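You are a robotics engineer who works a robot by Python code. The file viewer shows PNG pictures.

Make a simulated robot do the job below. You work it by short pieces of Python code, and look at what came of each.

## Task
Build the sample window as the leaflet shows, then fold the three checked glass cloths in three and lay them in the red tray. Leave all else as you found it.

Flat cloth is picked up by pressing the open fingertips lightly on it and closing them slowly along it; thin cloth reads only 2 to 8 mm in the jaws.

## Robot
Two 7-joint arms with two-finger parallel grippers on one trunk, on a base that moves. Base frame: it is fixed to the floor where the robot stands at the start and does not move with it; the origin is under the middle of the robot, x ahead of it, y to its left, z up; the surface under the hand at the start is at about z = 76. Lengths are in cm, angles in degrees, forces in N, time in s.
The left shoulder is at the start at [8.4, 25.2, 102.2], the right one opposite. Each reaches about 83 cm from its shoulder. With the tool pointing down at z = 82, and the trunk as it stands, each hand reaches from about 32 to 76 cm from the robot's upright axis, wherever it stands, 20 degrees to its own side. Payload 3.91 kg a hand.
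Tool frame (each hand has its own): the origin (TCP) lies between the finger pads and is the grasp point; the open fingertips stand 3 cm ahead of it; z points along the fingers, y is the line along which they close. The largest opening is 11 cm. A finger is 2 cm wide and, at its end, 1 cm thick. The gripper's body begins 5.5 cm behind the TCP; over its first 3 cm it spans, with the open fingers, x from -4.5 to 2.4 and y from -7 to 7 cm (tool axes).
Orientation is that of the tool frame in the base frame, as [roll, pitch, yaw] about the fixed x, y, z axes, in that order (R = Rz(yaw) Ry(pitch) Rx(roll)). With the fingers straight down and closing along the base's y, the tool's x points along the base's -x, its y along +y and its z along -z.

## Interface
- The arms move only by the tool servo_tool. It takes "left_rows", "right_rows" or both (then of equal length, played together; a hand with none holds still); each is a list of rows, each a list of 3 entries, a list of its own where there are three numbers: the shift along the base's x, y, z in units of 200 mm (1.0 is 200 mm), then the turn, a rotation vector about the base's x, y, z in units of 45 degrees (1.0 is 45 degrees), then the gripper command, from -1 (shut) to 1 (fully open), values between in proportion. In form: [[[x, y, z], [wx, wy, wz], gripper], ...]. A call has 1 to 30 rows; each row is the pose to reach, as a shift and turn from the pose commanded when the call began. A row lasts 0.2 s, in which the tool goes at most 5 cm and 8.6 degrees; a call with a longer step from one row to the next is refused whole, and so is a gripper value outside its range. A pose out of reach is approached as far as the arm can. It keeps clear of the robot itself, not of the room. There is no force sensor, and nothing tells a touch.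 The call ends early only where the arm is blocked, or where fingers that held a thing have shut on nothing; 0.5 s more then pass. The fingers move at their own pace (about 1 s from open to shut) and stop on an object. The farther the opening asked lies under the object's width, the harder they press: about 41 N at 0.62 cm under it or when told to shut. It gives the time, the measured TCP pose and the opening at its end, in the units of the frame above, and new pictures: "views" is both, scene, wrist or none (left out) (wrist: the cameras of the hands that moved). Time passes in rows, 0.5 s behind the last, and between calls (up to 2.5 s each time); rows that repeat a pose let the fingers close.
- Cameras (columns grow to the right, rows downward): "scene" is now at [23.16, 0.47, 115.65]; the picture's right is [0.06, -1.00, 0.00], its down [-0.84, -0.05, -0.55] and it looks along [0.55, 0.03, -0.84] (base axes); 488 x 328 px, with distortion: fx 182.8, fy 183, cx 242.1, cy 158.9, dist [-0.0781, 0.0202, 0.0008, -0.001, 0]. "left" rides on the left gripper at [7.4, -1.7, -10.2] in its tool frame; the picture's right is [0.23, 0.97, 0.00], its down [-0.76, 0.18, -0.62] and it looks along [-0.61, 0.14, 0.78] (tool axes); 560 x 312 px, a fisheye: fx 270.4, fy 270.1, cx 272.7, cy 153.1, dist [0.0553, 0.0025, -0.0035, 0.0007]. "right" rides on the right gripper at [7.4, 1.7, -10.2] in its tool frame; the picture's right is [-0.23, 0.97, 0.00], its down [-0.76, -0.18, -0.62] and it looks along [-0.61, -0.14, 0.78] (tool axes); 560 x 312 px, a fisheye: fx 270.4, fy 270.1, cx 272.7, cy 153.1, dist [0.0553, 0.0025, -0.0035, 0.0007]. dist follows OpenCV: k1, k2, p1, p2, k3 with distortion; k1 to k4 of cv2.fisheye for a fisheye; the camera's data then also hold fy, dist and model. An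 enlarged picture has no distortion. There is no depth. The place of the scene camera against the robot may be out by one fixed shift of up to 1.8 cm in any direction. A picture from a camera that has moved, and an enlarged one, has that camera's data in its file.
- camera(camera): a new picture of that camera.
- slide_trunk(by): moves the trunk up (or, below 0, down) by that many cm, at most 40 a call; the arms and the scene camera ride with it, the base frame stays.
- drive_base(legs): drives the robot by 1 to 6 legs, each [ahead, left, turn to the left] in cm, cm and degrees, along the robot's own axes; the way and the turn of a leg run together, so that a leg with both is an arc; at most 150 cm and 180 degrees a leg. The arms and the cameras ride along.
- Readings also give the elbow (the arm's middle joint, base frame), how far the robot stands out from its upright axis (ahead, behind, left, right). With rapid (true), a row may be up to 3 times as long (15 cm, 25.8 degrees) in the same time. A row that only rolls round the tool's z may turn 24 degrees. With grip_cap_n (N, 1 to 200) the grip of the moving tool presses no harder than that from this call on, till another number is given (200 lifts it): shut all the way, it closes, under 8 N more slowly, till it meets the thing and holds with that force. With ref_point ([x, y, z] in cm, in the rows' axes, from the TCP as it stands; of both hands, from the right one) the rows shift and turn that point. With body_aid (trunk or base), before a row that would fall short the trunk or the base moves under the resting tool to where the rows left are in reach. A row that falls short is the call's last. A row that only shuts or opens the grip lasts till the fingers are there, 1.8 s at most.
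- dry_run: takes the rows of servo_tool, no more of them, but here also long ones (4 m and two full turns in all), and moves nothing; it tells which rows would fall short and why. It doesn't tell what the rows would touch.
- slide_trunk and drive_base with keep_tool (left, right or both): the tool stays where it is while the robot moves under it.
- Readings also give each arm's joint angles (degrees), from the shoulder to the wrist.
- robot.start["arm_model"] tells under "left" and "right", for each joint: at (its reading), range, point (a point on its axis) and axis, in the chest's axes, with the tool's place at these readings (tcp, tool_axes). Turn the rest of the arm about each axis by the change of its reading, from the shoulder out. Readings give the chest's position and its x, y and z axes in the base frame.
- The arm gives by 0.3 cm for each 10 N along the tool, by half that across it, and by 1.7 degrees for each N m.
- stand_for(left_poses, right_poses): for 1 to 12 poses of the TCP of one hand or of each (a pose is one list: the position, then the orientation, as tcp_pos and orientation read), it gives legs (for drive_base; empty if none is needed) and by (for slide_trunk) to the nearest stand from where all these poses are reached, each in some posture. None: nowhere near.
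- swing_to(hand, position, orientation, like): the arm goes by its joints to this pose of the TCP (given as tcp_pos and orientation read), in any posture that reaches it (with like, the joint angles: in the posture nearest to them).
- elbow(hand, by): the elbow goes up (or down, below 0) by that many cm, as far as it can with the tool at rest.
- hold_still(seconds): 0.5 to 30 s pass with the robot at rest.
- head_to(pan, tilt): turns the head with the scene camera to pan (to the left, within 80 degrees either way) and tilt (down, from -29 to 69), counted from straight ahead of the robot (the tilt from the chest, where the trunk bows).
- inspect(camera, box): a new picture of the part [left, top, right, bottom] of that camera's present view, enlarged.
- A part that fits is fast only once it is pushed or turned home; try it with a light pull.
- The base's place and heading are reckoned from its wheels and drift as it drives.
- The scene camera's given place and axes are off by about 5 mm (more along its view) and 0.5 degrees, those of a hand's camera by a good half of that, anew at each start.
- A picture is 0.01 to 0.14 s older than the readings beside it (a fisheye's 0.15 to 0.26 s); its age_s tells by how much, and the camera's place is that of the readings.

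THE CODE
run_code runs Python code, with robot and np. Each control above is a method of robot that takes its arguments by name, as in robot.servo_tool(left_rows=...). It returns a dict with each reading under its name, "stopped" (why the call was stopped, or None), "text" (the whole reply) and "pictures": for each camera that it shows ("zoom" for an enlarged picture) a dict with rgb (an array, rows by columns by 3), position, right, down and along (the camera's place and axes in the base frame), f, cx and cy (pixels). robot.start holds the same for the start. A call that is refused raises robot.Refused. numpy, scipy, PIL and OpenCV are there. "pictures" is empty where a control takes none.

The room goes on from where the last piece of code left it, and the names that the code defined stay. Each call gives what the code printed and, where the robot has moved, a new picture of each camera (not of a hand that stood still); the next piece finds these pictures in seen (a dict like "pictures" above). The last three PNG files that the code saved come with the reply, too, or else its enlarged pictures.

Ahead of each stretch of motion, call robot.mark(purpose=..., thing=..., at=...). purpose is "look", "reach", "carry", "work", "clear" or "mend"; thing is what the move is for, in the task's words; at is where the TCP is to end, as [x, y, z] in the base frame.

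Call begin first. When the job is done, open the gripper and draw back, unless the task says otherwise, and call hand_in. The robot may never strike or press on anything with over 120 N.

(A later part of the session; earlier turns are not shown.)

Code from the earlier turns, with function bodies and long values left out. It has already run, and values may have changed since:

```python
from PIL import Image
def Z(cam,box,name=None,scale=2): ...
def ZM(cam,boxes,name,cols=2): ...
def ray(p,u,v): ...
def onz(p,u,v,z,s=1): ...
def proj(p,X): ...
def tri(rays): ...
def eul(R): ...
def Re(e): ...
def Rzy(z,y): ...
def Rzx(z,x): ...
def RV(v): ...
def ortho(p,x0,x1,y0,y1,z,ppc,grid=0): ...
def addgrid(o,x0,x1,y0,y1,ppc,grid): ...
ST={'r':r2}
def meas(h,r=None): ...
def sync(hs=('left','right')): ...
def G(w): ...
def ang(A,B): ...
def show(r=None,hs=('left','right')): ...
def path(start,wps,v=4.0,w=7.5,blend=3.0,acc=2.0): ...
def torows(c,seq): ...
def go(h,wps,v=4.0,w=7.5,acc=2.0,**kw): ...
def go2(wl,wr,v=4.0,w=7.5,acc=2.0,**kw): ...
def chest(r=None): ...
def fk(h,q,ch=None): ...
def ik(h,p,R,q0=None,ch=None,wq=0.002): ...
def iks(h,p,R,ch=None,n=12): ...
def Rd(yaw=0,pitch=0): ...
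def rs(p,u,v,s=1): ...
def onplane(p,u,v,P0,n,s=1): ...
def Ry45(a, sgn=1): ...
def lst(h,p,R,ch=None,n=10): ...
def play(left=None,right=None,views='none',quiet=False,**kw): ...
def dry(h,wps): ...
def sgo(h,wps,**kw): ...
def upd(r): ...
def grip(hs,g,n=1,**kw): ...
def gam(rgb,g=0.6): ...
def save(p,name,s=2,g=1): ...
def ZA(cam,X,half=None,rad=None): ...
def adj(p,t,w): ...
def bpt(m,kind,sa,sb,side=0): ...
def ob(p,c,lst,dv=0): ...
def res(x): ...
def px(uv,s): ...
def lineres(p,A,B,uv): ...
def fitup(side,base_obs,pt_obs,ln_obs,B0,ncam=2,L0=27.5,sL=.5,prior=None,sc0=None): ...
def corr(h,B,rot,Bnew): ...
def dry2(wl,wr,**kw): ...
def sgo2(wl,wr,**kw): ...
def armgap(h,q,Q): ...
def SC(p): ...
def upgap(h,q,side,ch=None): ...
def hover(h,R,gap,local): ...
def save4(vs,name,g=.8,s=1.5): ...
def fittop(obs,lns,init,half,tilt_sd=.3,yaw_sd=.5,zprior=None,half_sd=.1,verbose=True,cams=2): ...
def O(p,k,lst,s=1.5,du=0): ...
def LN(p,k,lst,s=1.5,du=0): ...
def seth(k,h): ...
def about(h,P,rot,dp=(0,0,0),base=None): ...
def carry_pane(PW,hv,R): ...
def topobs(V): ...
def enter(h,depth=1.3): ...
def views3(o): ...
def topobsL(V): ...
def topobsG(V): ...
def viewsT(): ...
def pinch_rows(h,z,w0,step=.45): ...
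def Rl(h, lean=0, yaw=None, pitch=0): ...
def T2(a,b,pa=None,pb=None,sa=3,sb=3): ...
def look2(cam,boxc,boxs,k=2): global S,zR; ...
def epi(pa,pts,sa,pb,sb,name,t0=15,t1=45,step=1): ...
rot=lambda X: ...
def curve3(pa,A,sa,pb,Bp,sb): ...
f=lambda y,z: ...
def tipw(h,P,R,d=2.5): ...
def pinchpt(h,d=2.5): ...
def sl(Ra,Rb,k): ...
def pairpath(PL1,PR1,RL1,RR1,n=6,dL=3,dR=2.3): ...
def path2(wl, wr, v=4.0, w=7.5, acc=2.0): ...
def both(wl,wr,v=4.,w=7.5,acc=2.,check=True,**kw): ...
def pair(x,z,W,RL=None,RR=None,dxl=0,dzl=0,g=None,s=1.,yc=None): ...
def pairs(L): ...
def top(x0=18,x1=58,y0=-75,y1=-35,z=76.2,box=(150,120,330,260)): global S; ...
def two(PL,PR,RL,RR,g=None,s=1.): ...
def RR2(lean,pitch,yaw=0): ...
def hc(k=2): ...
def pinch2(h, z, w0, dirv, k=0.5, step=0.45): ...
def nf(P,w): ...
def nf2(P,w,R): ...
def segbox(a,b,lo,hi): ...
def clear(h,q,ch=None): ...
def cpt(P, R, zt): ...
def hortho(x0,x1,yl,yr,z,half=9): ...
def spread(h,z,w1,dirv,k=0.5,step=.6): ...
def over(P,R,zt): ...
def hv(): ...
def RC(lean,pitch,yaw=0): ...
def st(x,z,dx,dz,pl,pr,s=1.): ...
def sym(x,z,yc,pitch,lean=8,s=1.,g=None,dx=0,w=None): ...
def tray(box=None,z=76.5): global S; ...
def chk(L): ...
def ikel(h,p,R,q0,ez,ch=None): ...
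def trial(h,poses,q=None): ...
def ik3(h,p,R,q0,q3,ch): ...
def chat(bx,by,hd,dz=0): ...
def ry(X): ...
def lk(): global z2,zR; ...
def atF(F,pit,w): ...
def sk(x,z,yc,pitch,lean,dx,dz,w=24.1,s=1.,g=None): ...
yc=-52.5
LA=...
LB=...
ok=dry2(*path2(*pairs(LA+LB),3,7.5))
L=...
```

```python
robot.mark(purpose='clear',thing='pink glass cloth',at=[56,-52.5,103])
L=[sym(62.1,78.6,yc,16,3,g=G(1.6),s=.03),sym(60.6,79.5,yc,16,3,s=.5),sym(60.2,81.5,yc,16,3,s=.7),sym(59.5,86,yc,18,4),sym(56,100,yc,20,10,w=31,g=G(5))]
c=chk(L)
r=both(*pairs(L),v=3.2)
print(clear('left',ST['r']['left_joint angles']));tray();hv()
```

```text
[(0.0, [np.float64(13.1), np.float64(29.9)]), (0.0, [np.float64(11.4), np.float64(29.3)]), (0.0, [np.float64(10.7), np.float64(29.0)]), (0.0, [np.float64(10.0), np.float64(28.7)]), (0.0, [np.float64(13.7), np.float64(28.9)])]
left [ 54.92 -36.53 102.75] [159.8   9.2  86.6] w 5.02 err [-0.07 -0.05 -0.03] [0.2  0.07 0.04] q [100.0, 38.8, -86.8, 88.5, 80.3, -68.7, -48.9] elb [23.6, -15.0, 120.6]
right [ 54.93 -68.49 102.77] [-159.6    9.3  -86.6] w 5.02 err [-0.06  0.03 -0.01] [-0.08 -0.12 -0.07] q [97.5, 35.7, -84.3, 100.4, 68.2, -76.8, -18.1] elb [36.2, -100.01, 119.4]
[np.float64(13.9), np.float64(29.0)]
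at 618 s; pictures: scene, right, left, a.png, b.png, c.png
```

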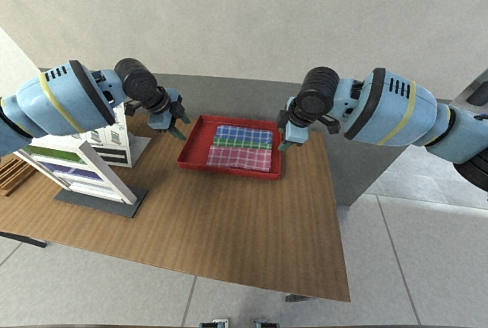

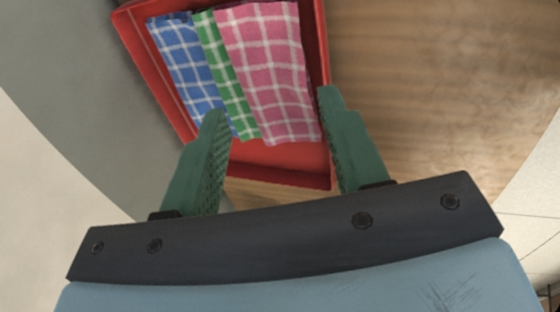

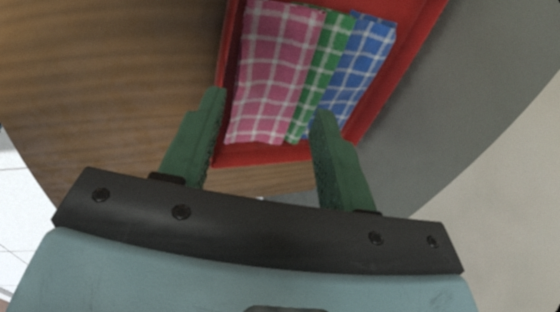

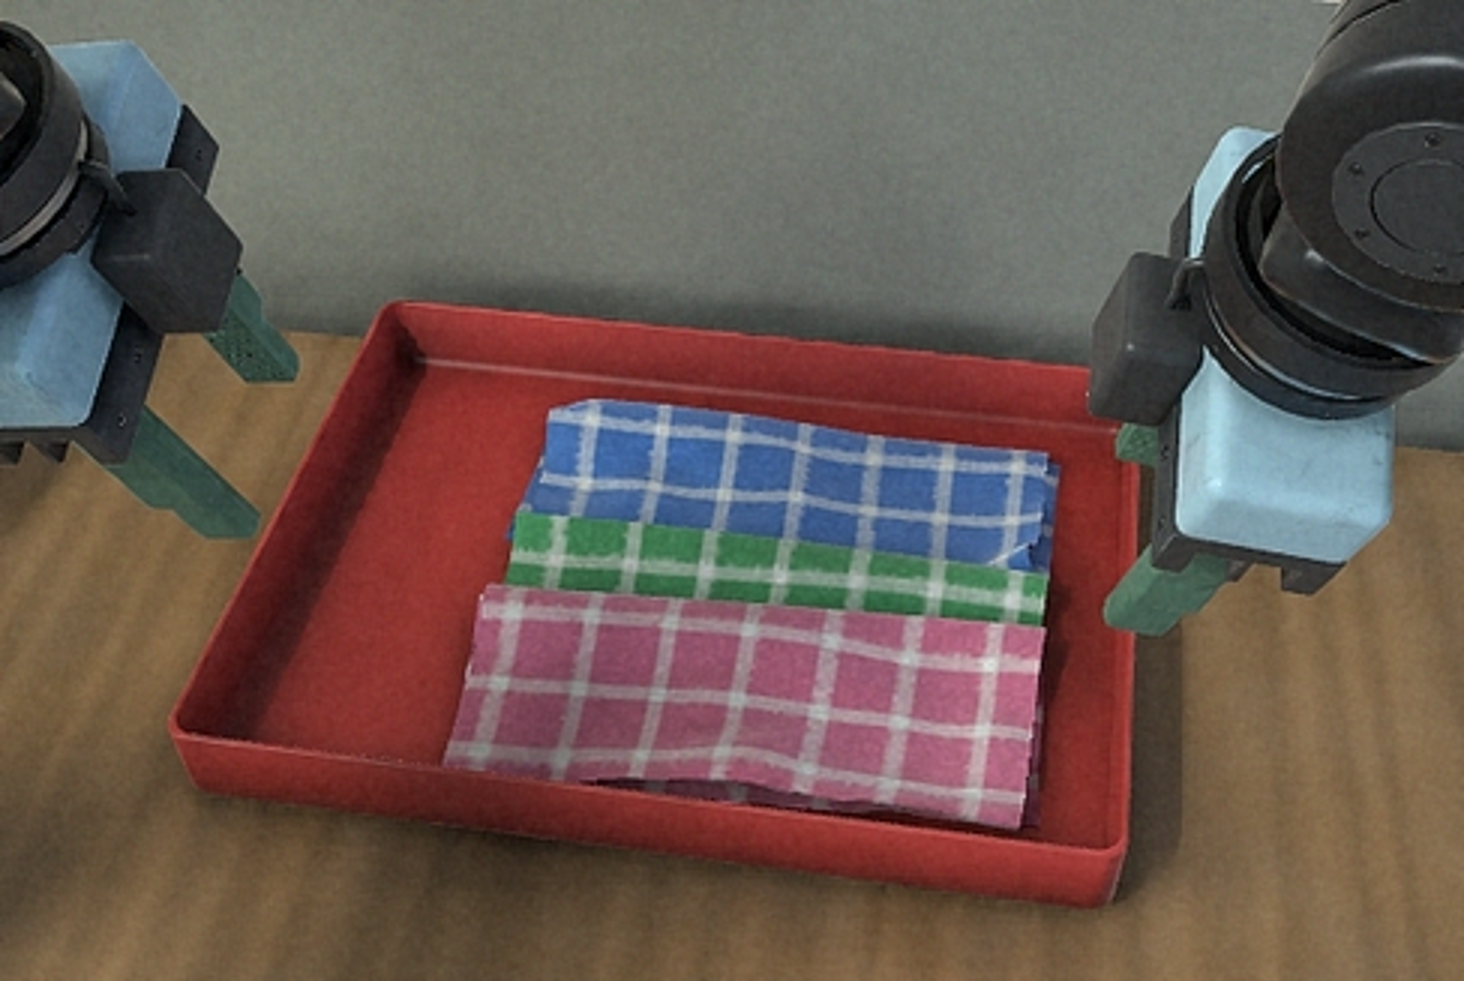

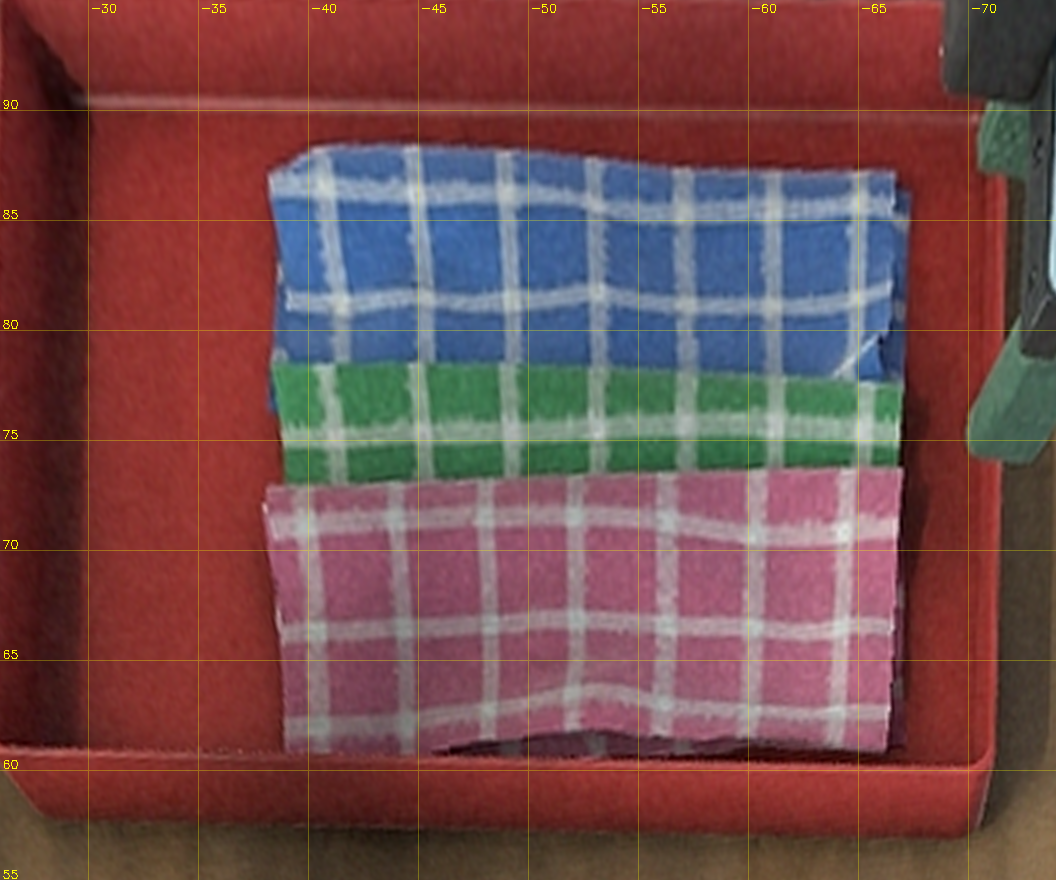

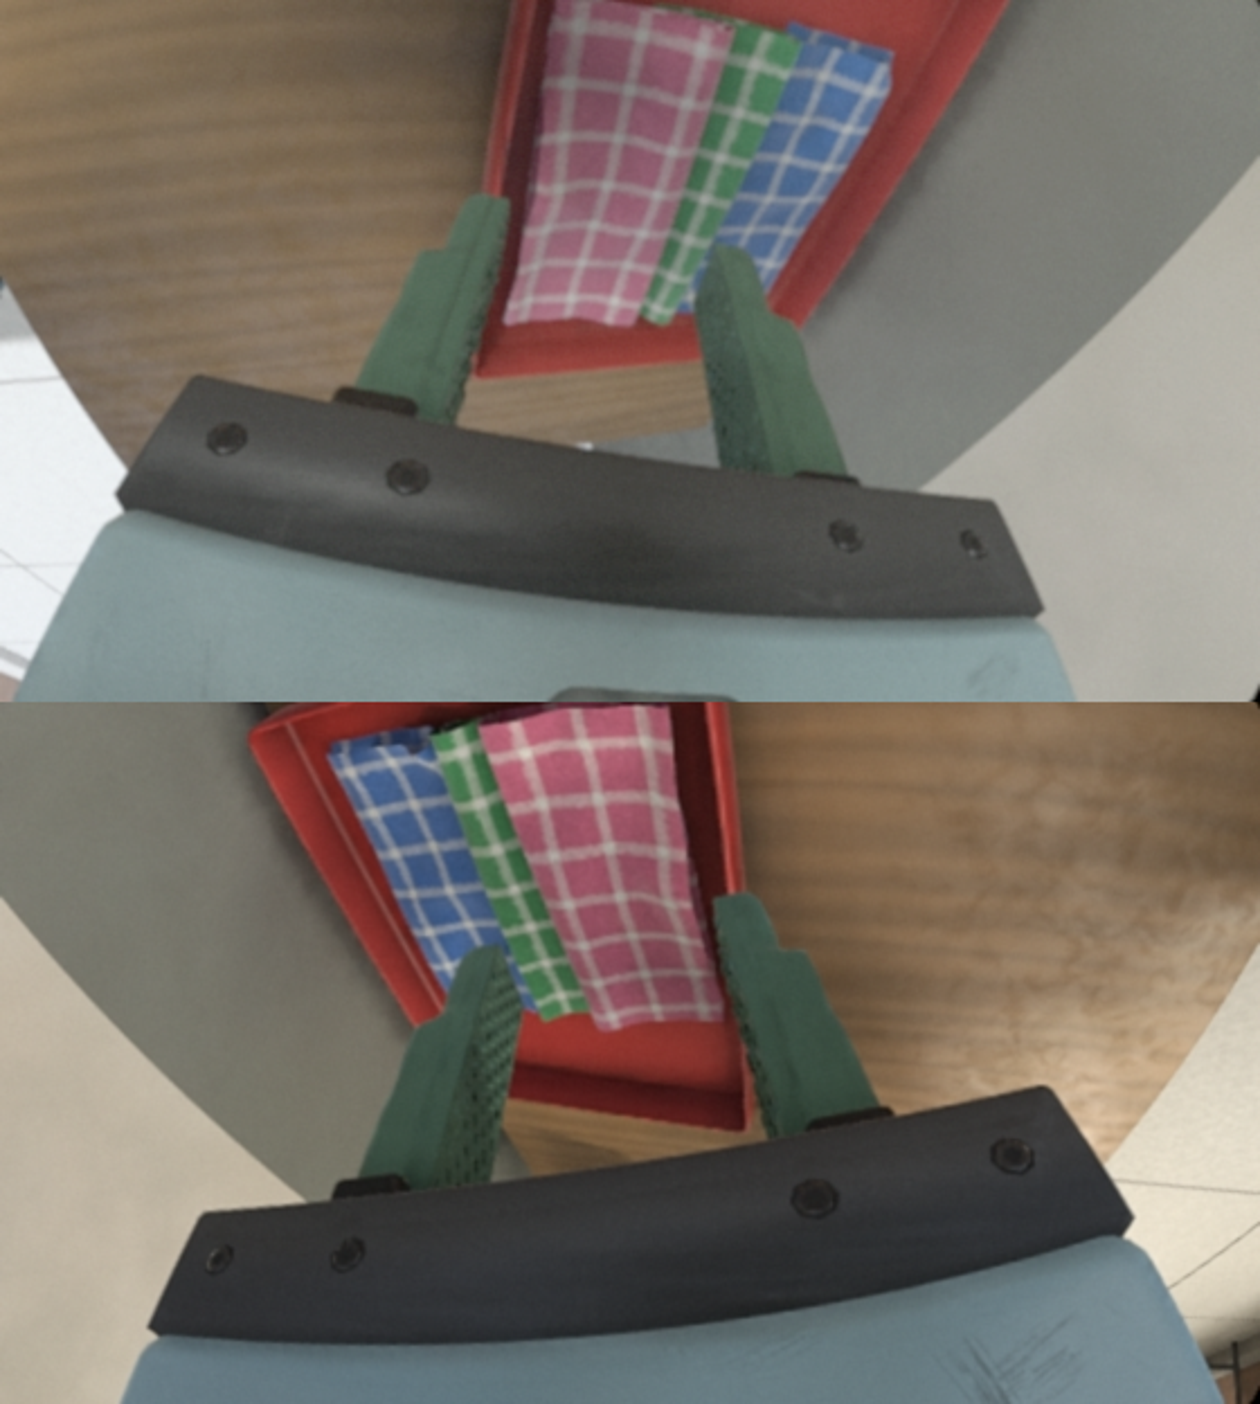

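```python
zL=robot.inspect(camera='left',box=[205,0,410,175])['pictures']['zoom'];zR=robot.inspect(camera='right',box=[130,0,340,175])['pictures']['zoom']
im=np.hstack([gam(zL['rgb'],.7),zR['rgb']]);Image.fromarray(im).resize((int(im.shape[1]*1.5),int(im.shape[0]*1.5)),Image.BICUBIC).save('c.png')
from scipy.ndimage import uniform_filter
zs=np.arange(75,82,.1);sc=[]
def gr(a): a=a.astype(float);g=a.min(2)/(a.max(2)+5);m=uniform_filter(g,41);s=np.sqrt(np.maximum(uniform_filter(g*g,41)-m*m,1e-5));return g,m,s
for z in zs:
    a,ma,sa=gr(ortho(zL,58,90,-68,-36,z,10,1000));b,mb,sb=gr(ortho(zR,58,90,-68,-36,z,10,1000))
    sc.append((uniform_filter(a*b,41)-ma*mb)/(sa*sb))
sc=np.array(sc);Hm=zs[sc.argmax(0)];Cm=sc.max(0)
for x in range(86,60,-2):
    print(x,' '.join(('%5.1f'%Hm[int((90-x)*10),int((-36-y)*10)] if Cm[int((90-x)*10),int((-36-y)*10)]>.7 else '    .') for y in range(-42,-65,-3)))
S=SC(ZA('scene',[40,-3,92],half=55));save(S,'a.png',3)
```

```text
86     .     .     .     .     .     .     .     .
84     .     .     .     .     .     .     .     .
82     .     .     .     .     .     .     .     .
80     .     .     .     .     .     .     .     .
78     .     .     .     .     .     .     .     .
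76     .     .     .     .     .     .     .     .
74     .     .     .     .     .     .     .     .
72     .     .     .     .     .     .     .     .
70     .     .     .     .     .     .     .     .
68     .     .     .     .     .     .  76.0     .
66  76.3  76.2  76.0  76.2  76.1  75.9  75.8  76.0
64  76.0  76.0  78.5  78.6  76.1  76.0  75.8  76.0
62  75.9  78.5  78.5  76.9  76.5  76.3  75.8  75.0
at 618 s; pictures: c.png, a.png
```

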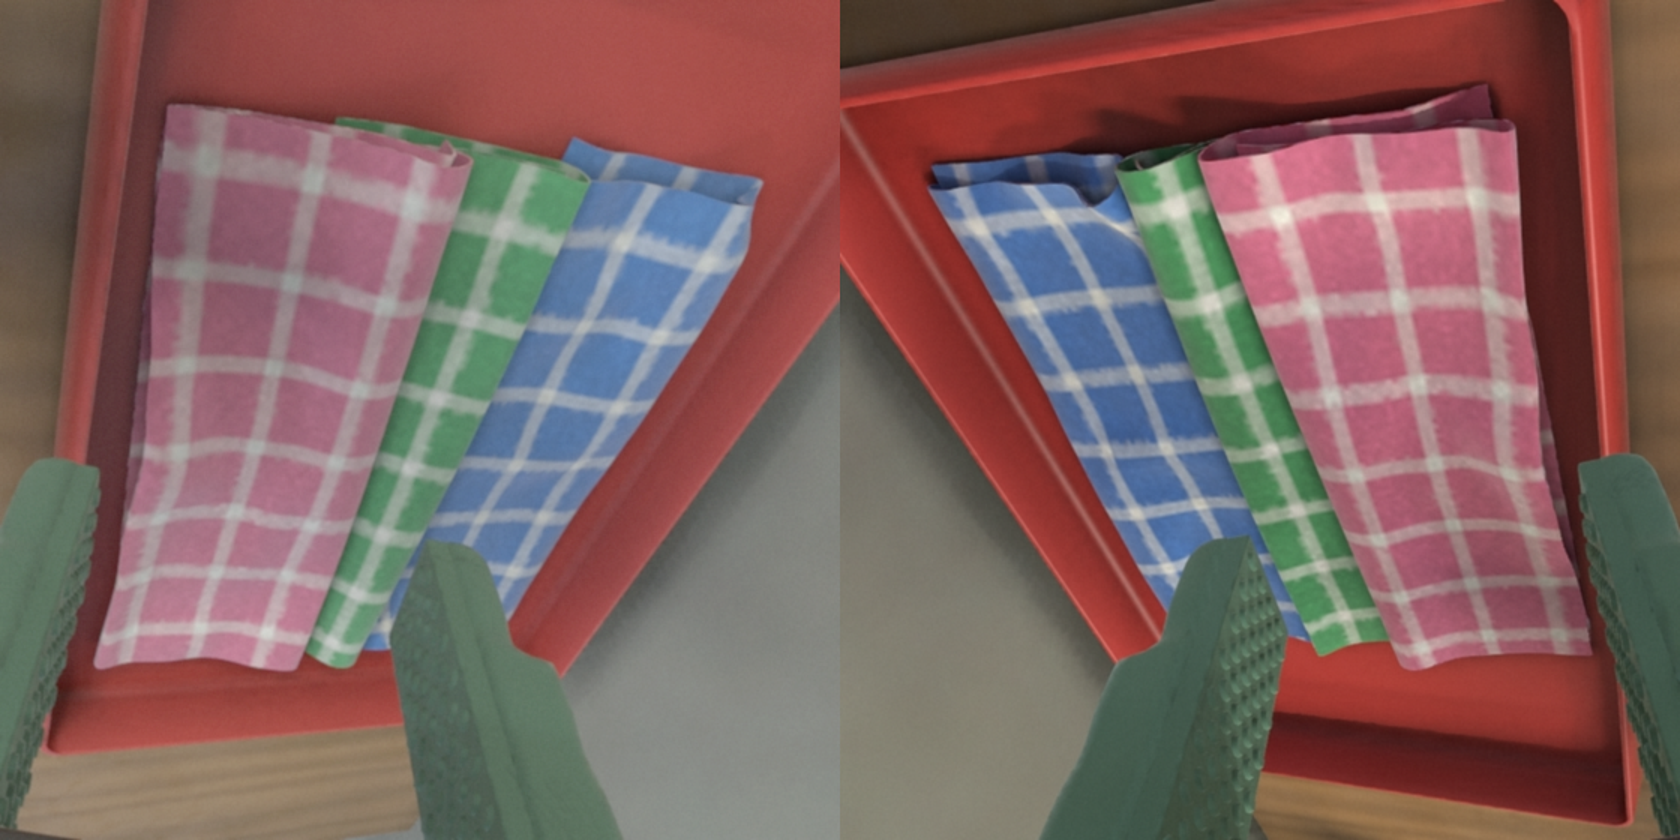

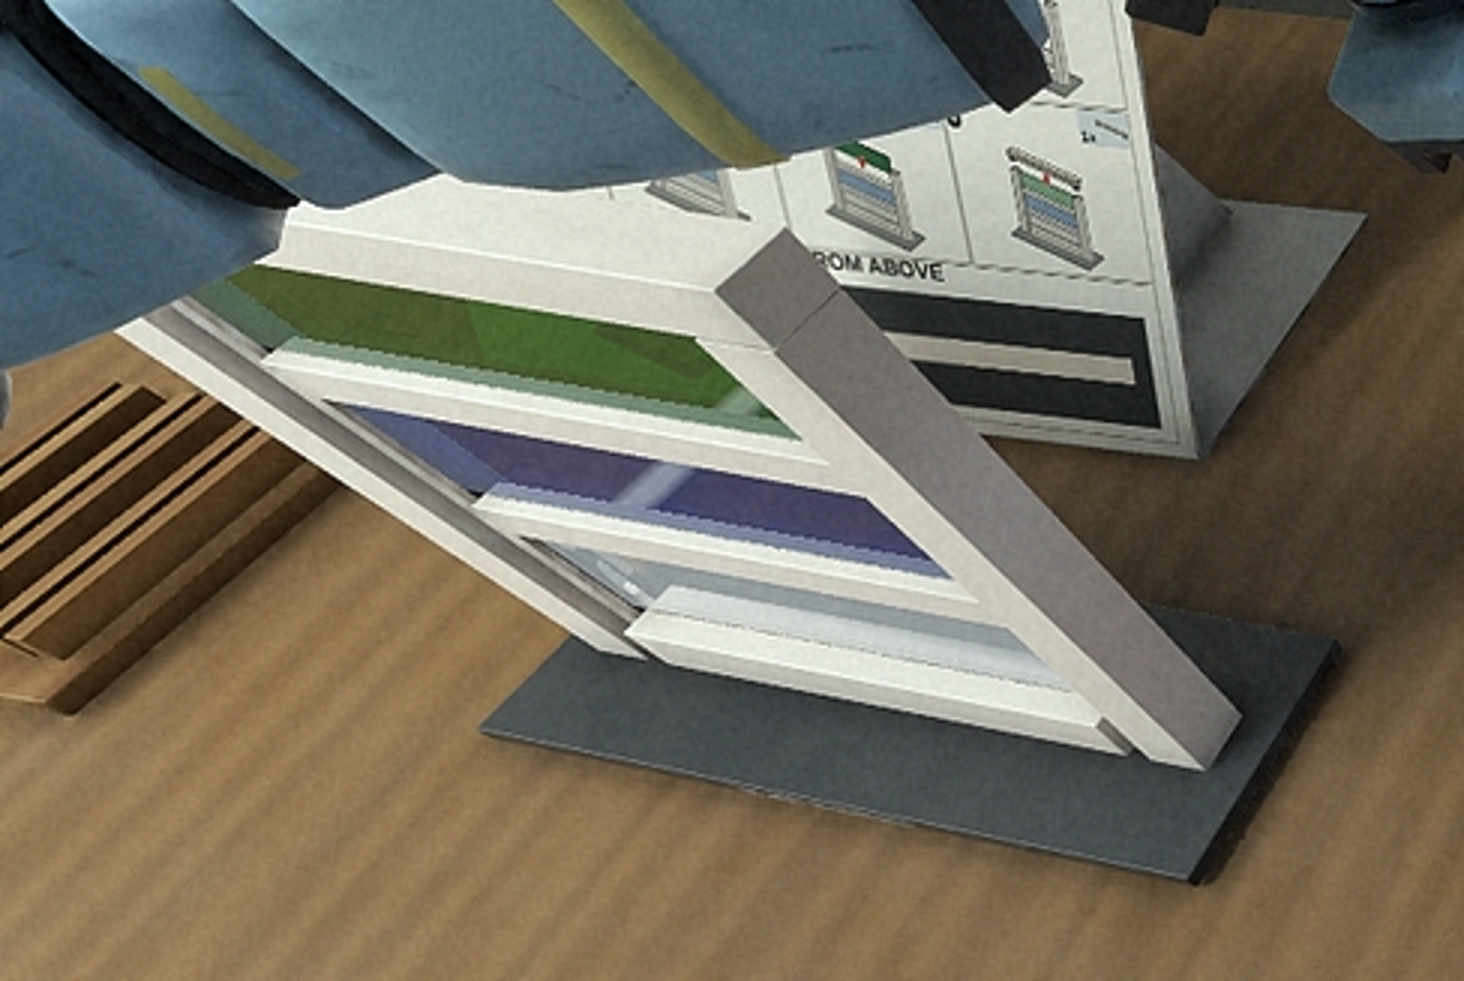

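```python
sets={'pink near':([(205,162),(192,272),(183,367),(176,446),(167,518),(148,577),(133,633)],[(1472,198),(1490,302),(1503,388),(1513,465),(1524,527),(1541,582),(1553,637)]),
'pink mid':([(316,185),(292,285),(272,373),(252,451),(236,515),(217,574),(200,628)],[(1372,203),(1395,303),(1418,385),(1437,462),(1452,528),(1470,583),(1486,637)]),
'pink far':([(413,204),(385,307),(362,390),(338,462),(314,527),(290,585),(268,635)],[(1280,215),(1305,315),(1332,398),(1357,472),(1378,535),(1398,590),(1417,641)]),
'green':([(505,220),(470,318),(438,397),(408,467),(382,535),(365,595),(345,645)],[(1178,207),(1210,305),(1238,385),(1270,452),(1297,510),(1322,567),(1345,620)]),
'blue far':([(708,262),(662,337),(612,410),(578,465),(545,520),(517,578),None],[(985,222),(1025,305),(1068,378),(1105,448),(1133,515),(1165,575),None])}
for k,(A,B) in sets.items():
    print(k,[tuple(float(v) for v in np.round(tri([rs(zL,*a,1.5),rs(zR,b[0]-840,b[1],1.5)])[0],1)) for a,b in zip(A,B[::-1]) if a and b])
print('pink hem corner on floor',np.round(tri([rs(zL,166,104,1.5),rs(zR,1590-840,654,1.5)])[0],1))
```

```text
pink near [(62.2, -40.1, 76.2), (62.5, -44.2, 76.0), (62.7, -48.1, 76.2), (62.9, -51.9, 76.3), (62.9, -56.0, 76.3), (62.6, -59.9, 76.2), (62.5, -63.9, 76.3)]
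pink mid [(66.2, -40.3, 76.7), (66.5, -44.2, 76.4), (66.6, -48.1, 76.4), (66.6, -52.1, 76.3), (66.7, -56.1, 76.1), (66.6, -60.1, 76.1), (66.4, -64.1, 76.1)]
pink far [(70.1, -40.3, 77.3), (70.3, -44.4, 77.3), (70.5, -48.2, 77.3), (70.6, -52.1, 77.1), (70.6, -56.2, 77.0), (70.5, -60.3, 77.0), (70.2, -64.3, 76.8)]
green [(75.0, -40.8, 76.5), (75.2, -45.0, 76.5), (75.3, -49.1, 76.3), (75.2, -53.0, 76.5), (75.1, -57.1, 76.9), (75.0, -61.1, 77.2), (74.9, -65.1, 77.1)]
blue far [(85.4, -44.9, 77.5), (85.5, -49.2, 77.0), (85.9, -53.1, 76.2), (86.1, -57.2, 75.8), (85.9, -61.3, 76.2)]
pink hem corner on floor [ 60.5 -38.6  75.9]
at 618 s; pictures: none, as the robot has not moved
```

```python
L=[sym(47,111,-55,16,12,w=34,g=1)]
print(L)
print(chk(L))
p=robot.camera(camera='scene')
from PIL import Image
Image.fromarray(p['pictures']['scene']['rgb']).resize((976,656),Image.LANCZOS).save('final_scene.png')
print(p['text'][:1500])
```

```text
[((array([ 46.19, -37.38, 113.82]), array([[ 0.06,  0.96,  0.27],
       [ 0.98,  0.  , -0.21],
       [-0.2 ,  0.28, -0.94]]), 1, 1.0), (array([ 46.19, -72.62, 113.82]), array([[ 0.06, -0.96,  0.27],
       [-0.98,  0.  ,  0.21],
       [-0.2 , -0.28, -0.94]]), 1, 1.0))]
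[(0.0, [np.float64(20.0), np.float64(33.3)])]
(np.float64(20.0), np.float64(33.3))
taken
at 618 s; pictures: final_scene.png
```

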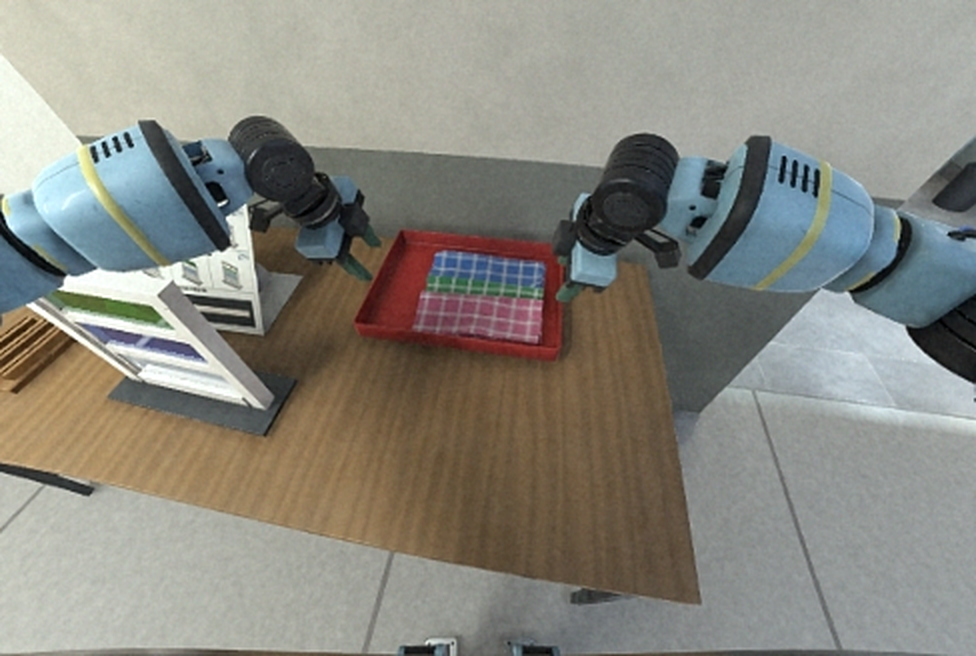

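```python
robot.mark(purpose='clear',thing='glass cloths in the red tray',at=[46.2,-37.4,113.8])
r=both(*pairs(L),v=4)
try:
    print(r['text'][:1500])
except Exception as e:
    print(r)
```

```text
left [ 46.12 -37.35 113.78] [163.7  11.7  86.8] w 10.98 err [-0.07  0.03 -0.04] [-0.17  0.05  0.15] q [109.5, 47.2, -81.0, 105.9, 91.9, -81.7, -39.9] elb [20.0, -11.6, 125.4]
right [ 46.16 -72.56 113.79] [-163.6   11.1  -86.5] w 10.98 err [-0.03  0.06 -0.03] [-0.42 -0.09  0.13] q [105.8, 46.0, -75.0, 118.3, 84.5, -89.1, -12.2] elb [33.52, -105.39, 124.11]
clock: 619.2
left_tcp_pos: [46.12, -37.35, 113.78]
left_orientation: [163.7, 11.7, 86.8]
left_width: 10.98
left_joint angles: [109.5, 47.2, -81.0, 105.9, 91.9, -81.7, -39.9]
left_elbow: [20.0, -11.6, 125.4]
right_tcp_pos: [46.16, -72.56, 113.79]
right_orientation: [-163.6, 11.1, -86.5]
right_width: 10.98
right_joint angles: [105.8, 46.0, -75.0, 118.3, 84.5, -89.1, -12.2]
right_elbow: [33.52, -105.39, 124.11]
left joints allow a turn about the tool's z of: [130.0, -210.0]
right joints allow a turn about the tool's z of: [180.0, -160.0]
trunk travel left (down, up): [-48.2, 3.3]
robot x, y, heading: [-0.74, -62.7, 7.9]
stands out: [57.0, 28.0, 55.0, 54.0]
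chest position: [0.21, -62.42, 123.37]
chest axes: [[0.9578, 0.1323, -0.255], [-0.1368, 0.9906, 0.0], [0.2526, 0.0349, 0.9669]]
head pan, tilt: [-0.1, 50.0]
at 619 s; pictures: scene, right, left
```

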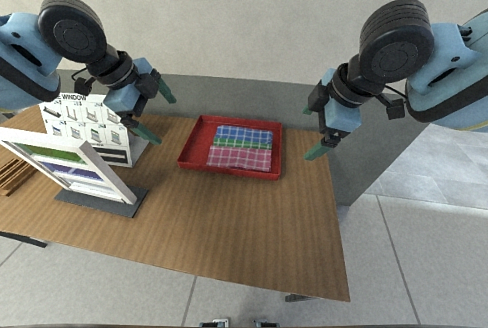

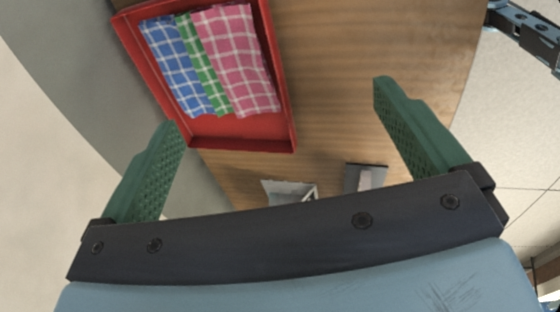

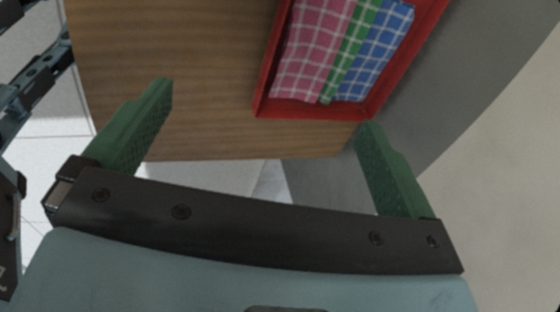

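Request:
hand_in()

```text
Handed in.
```

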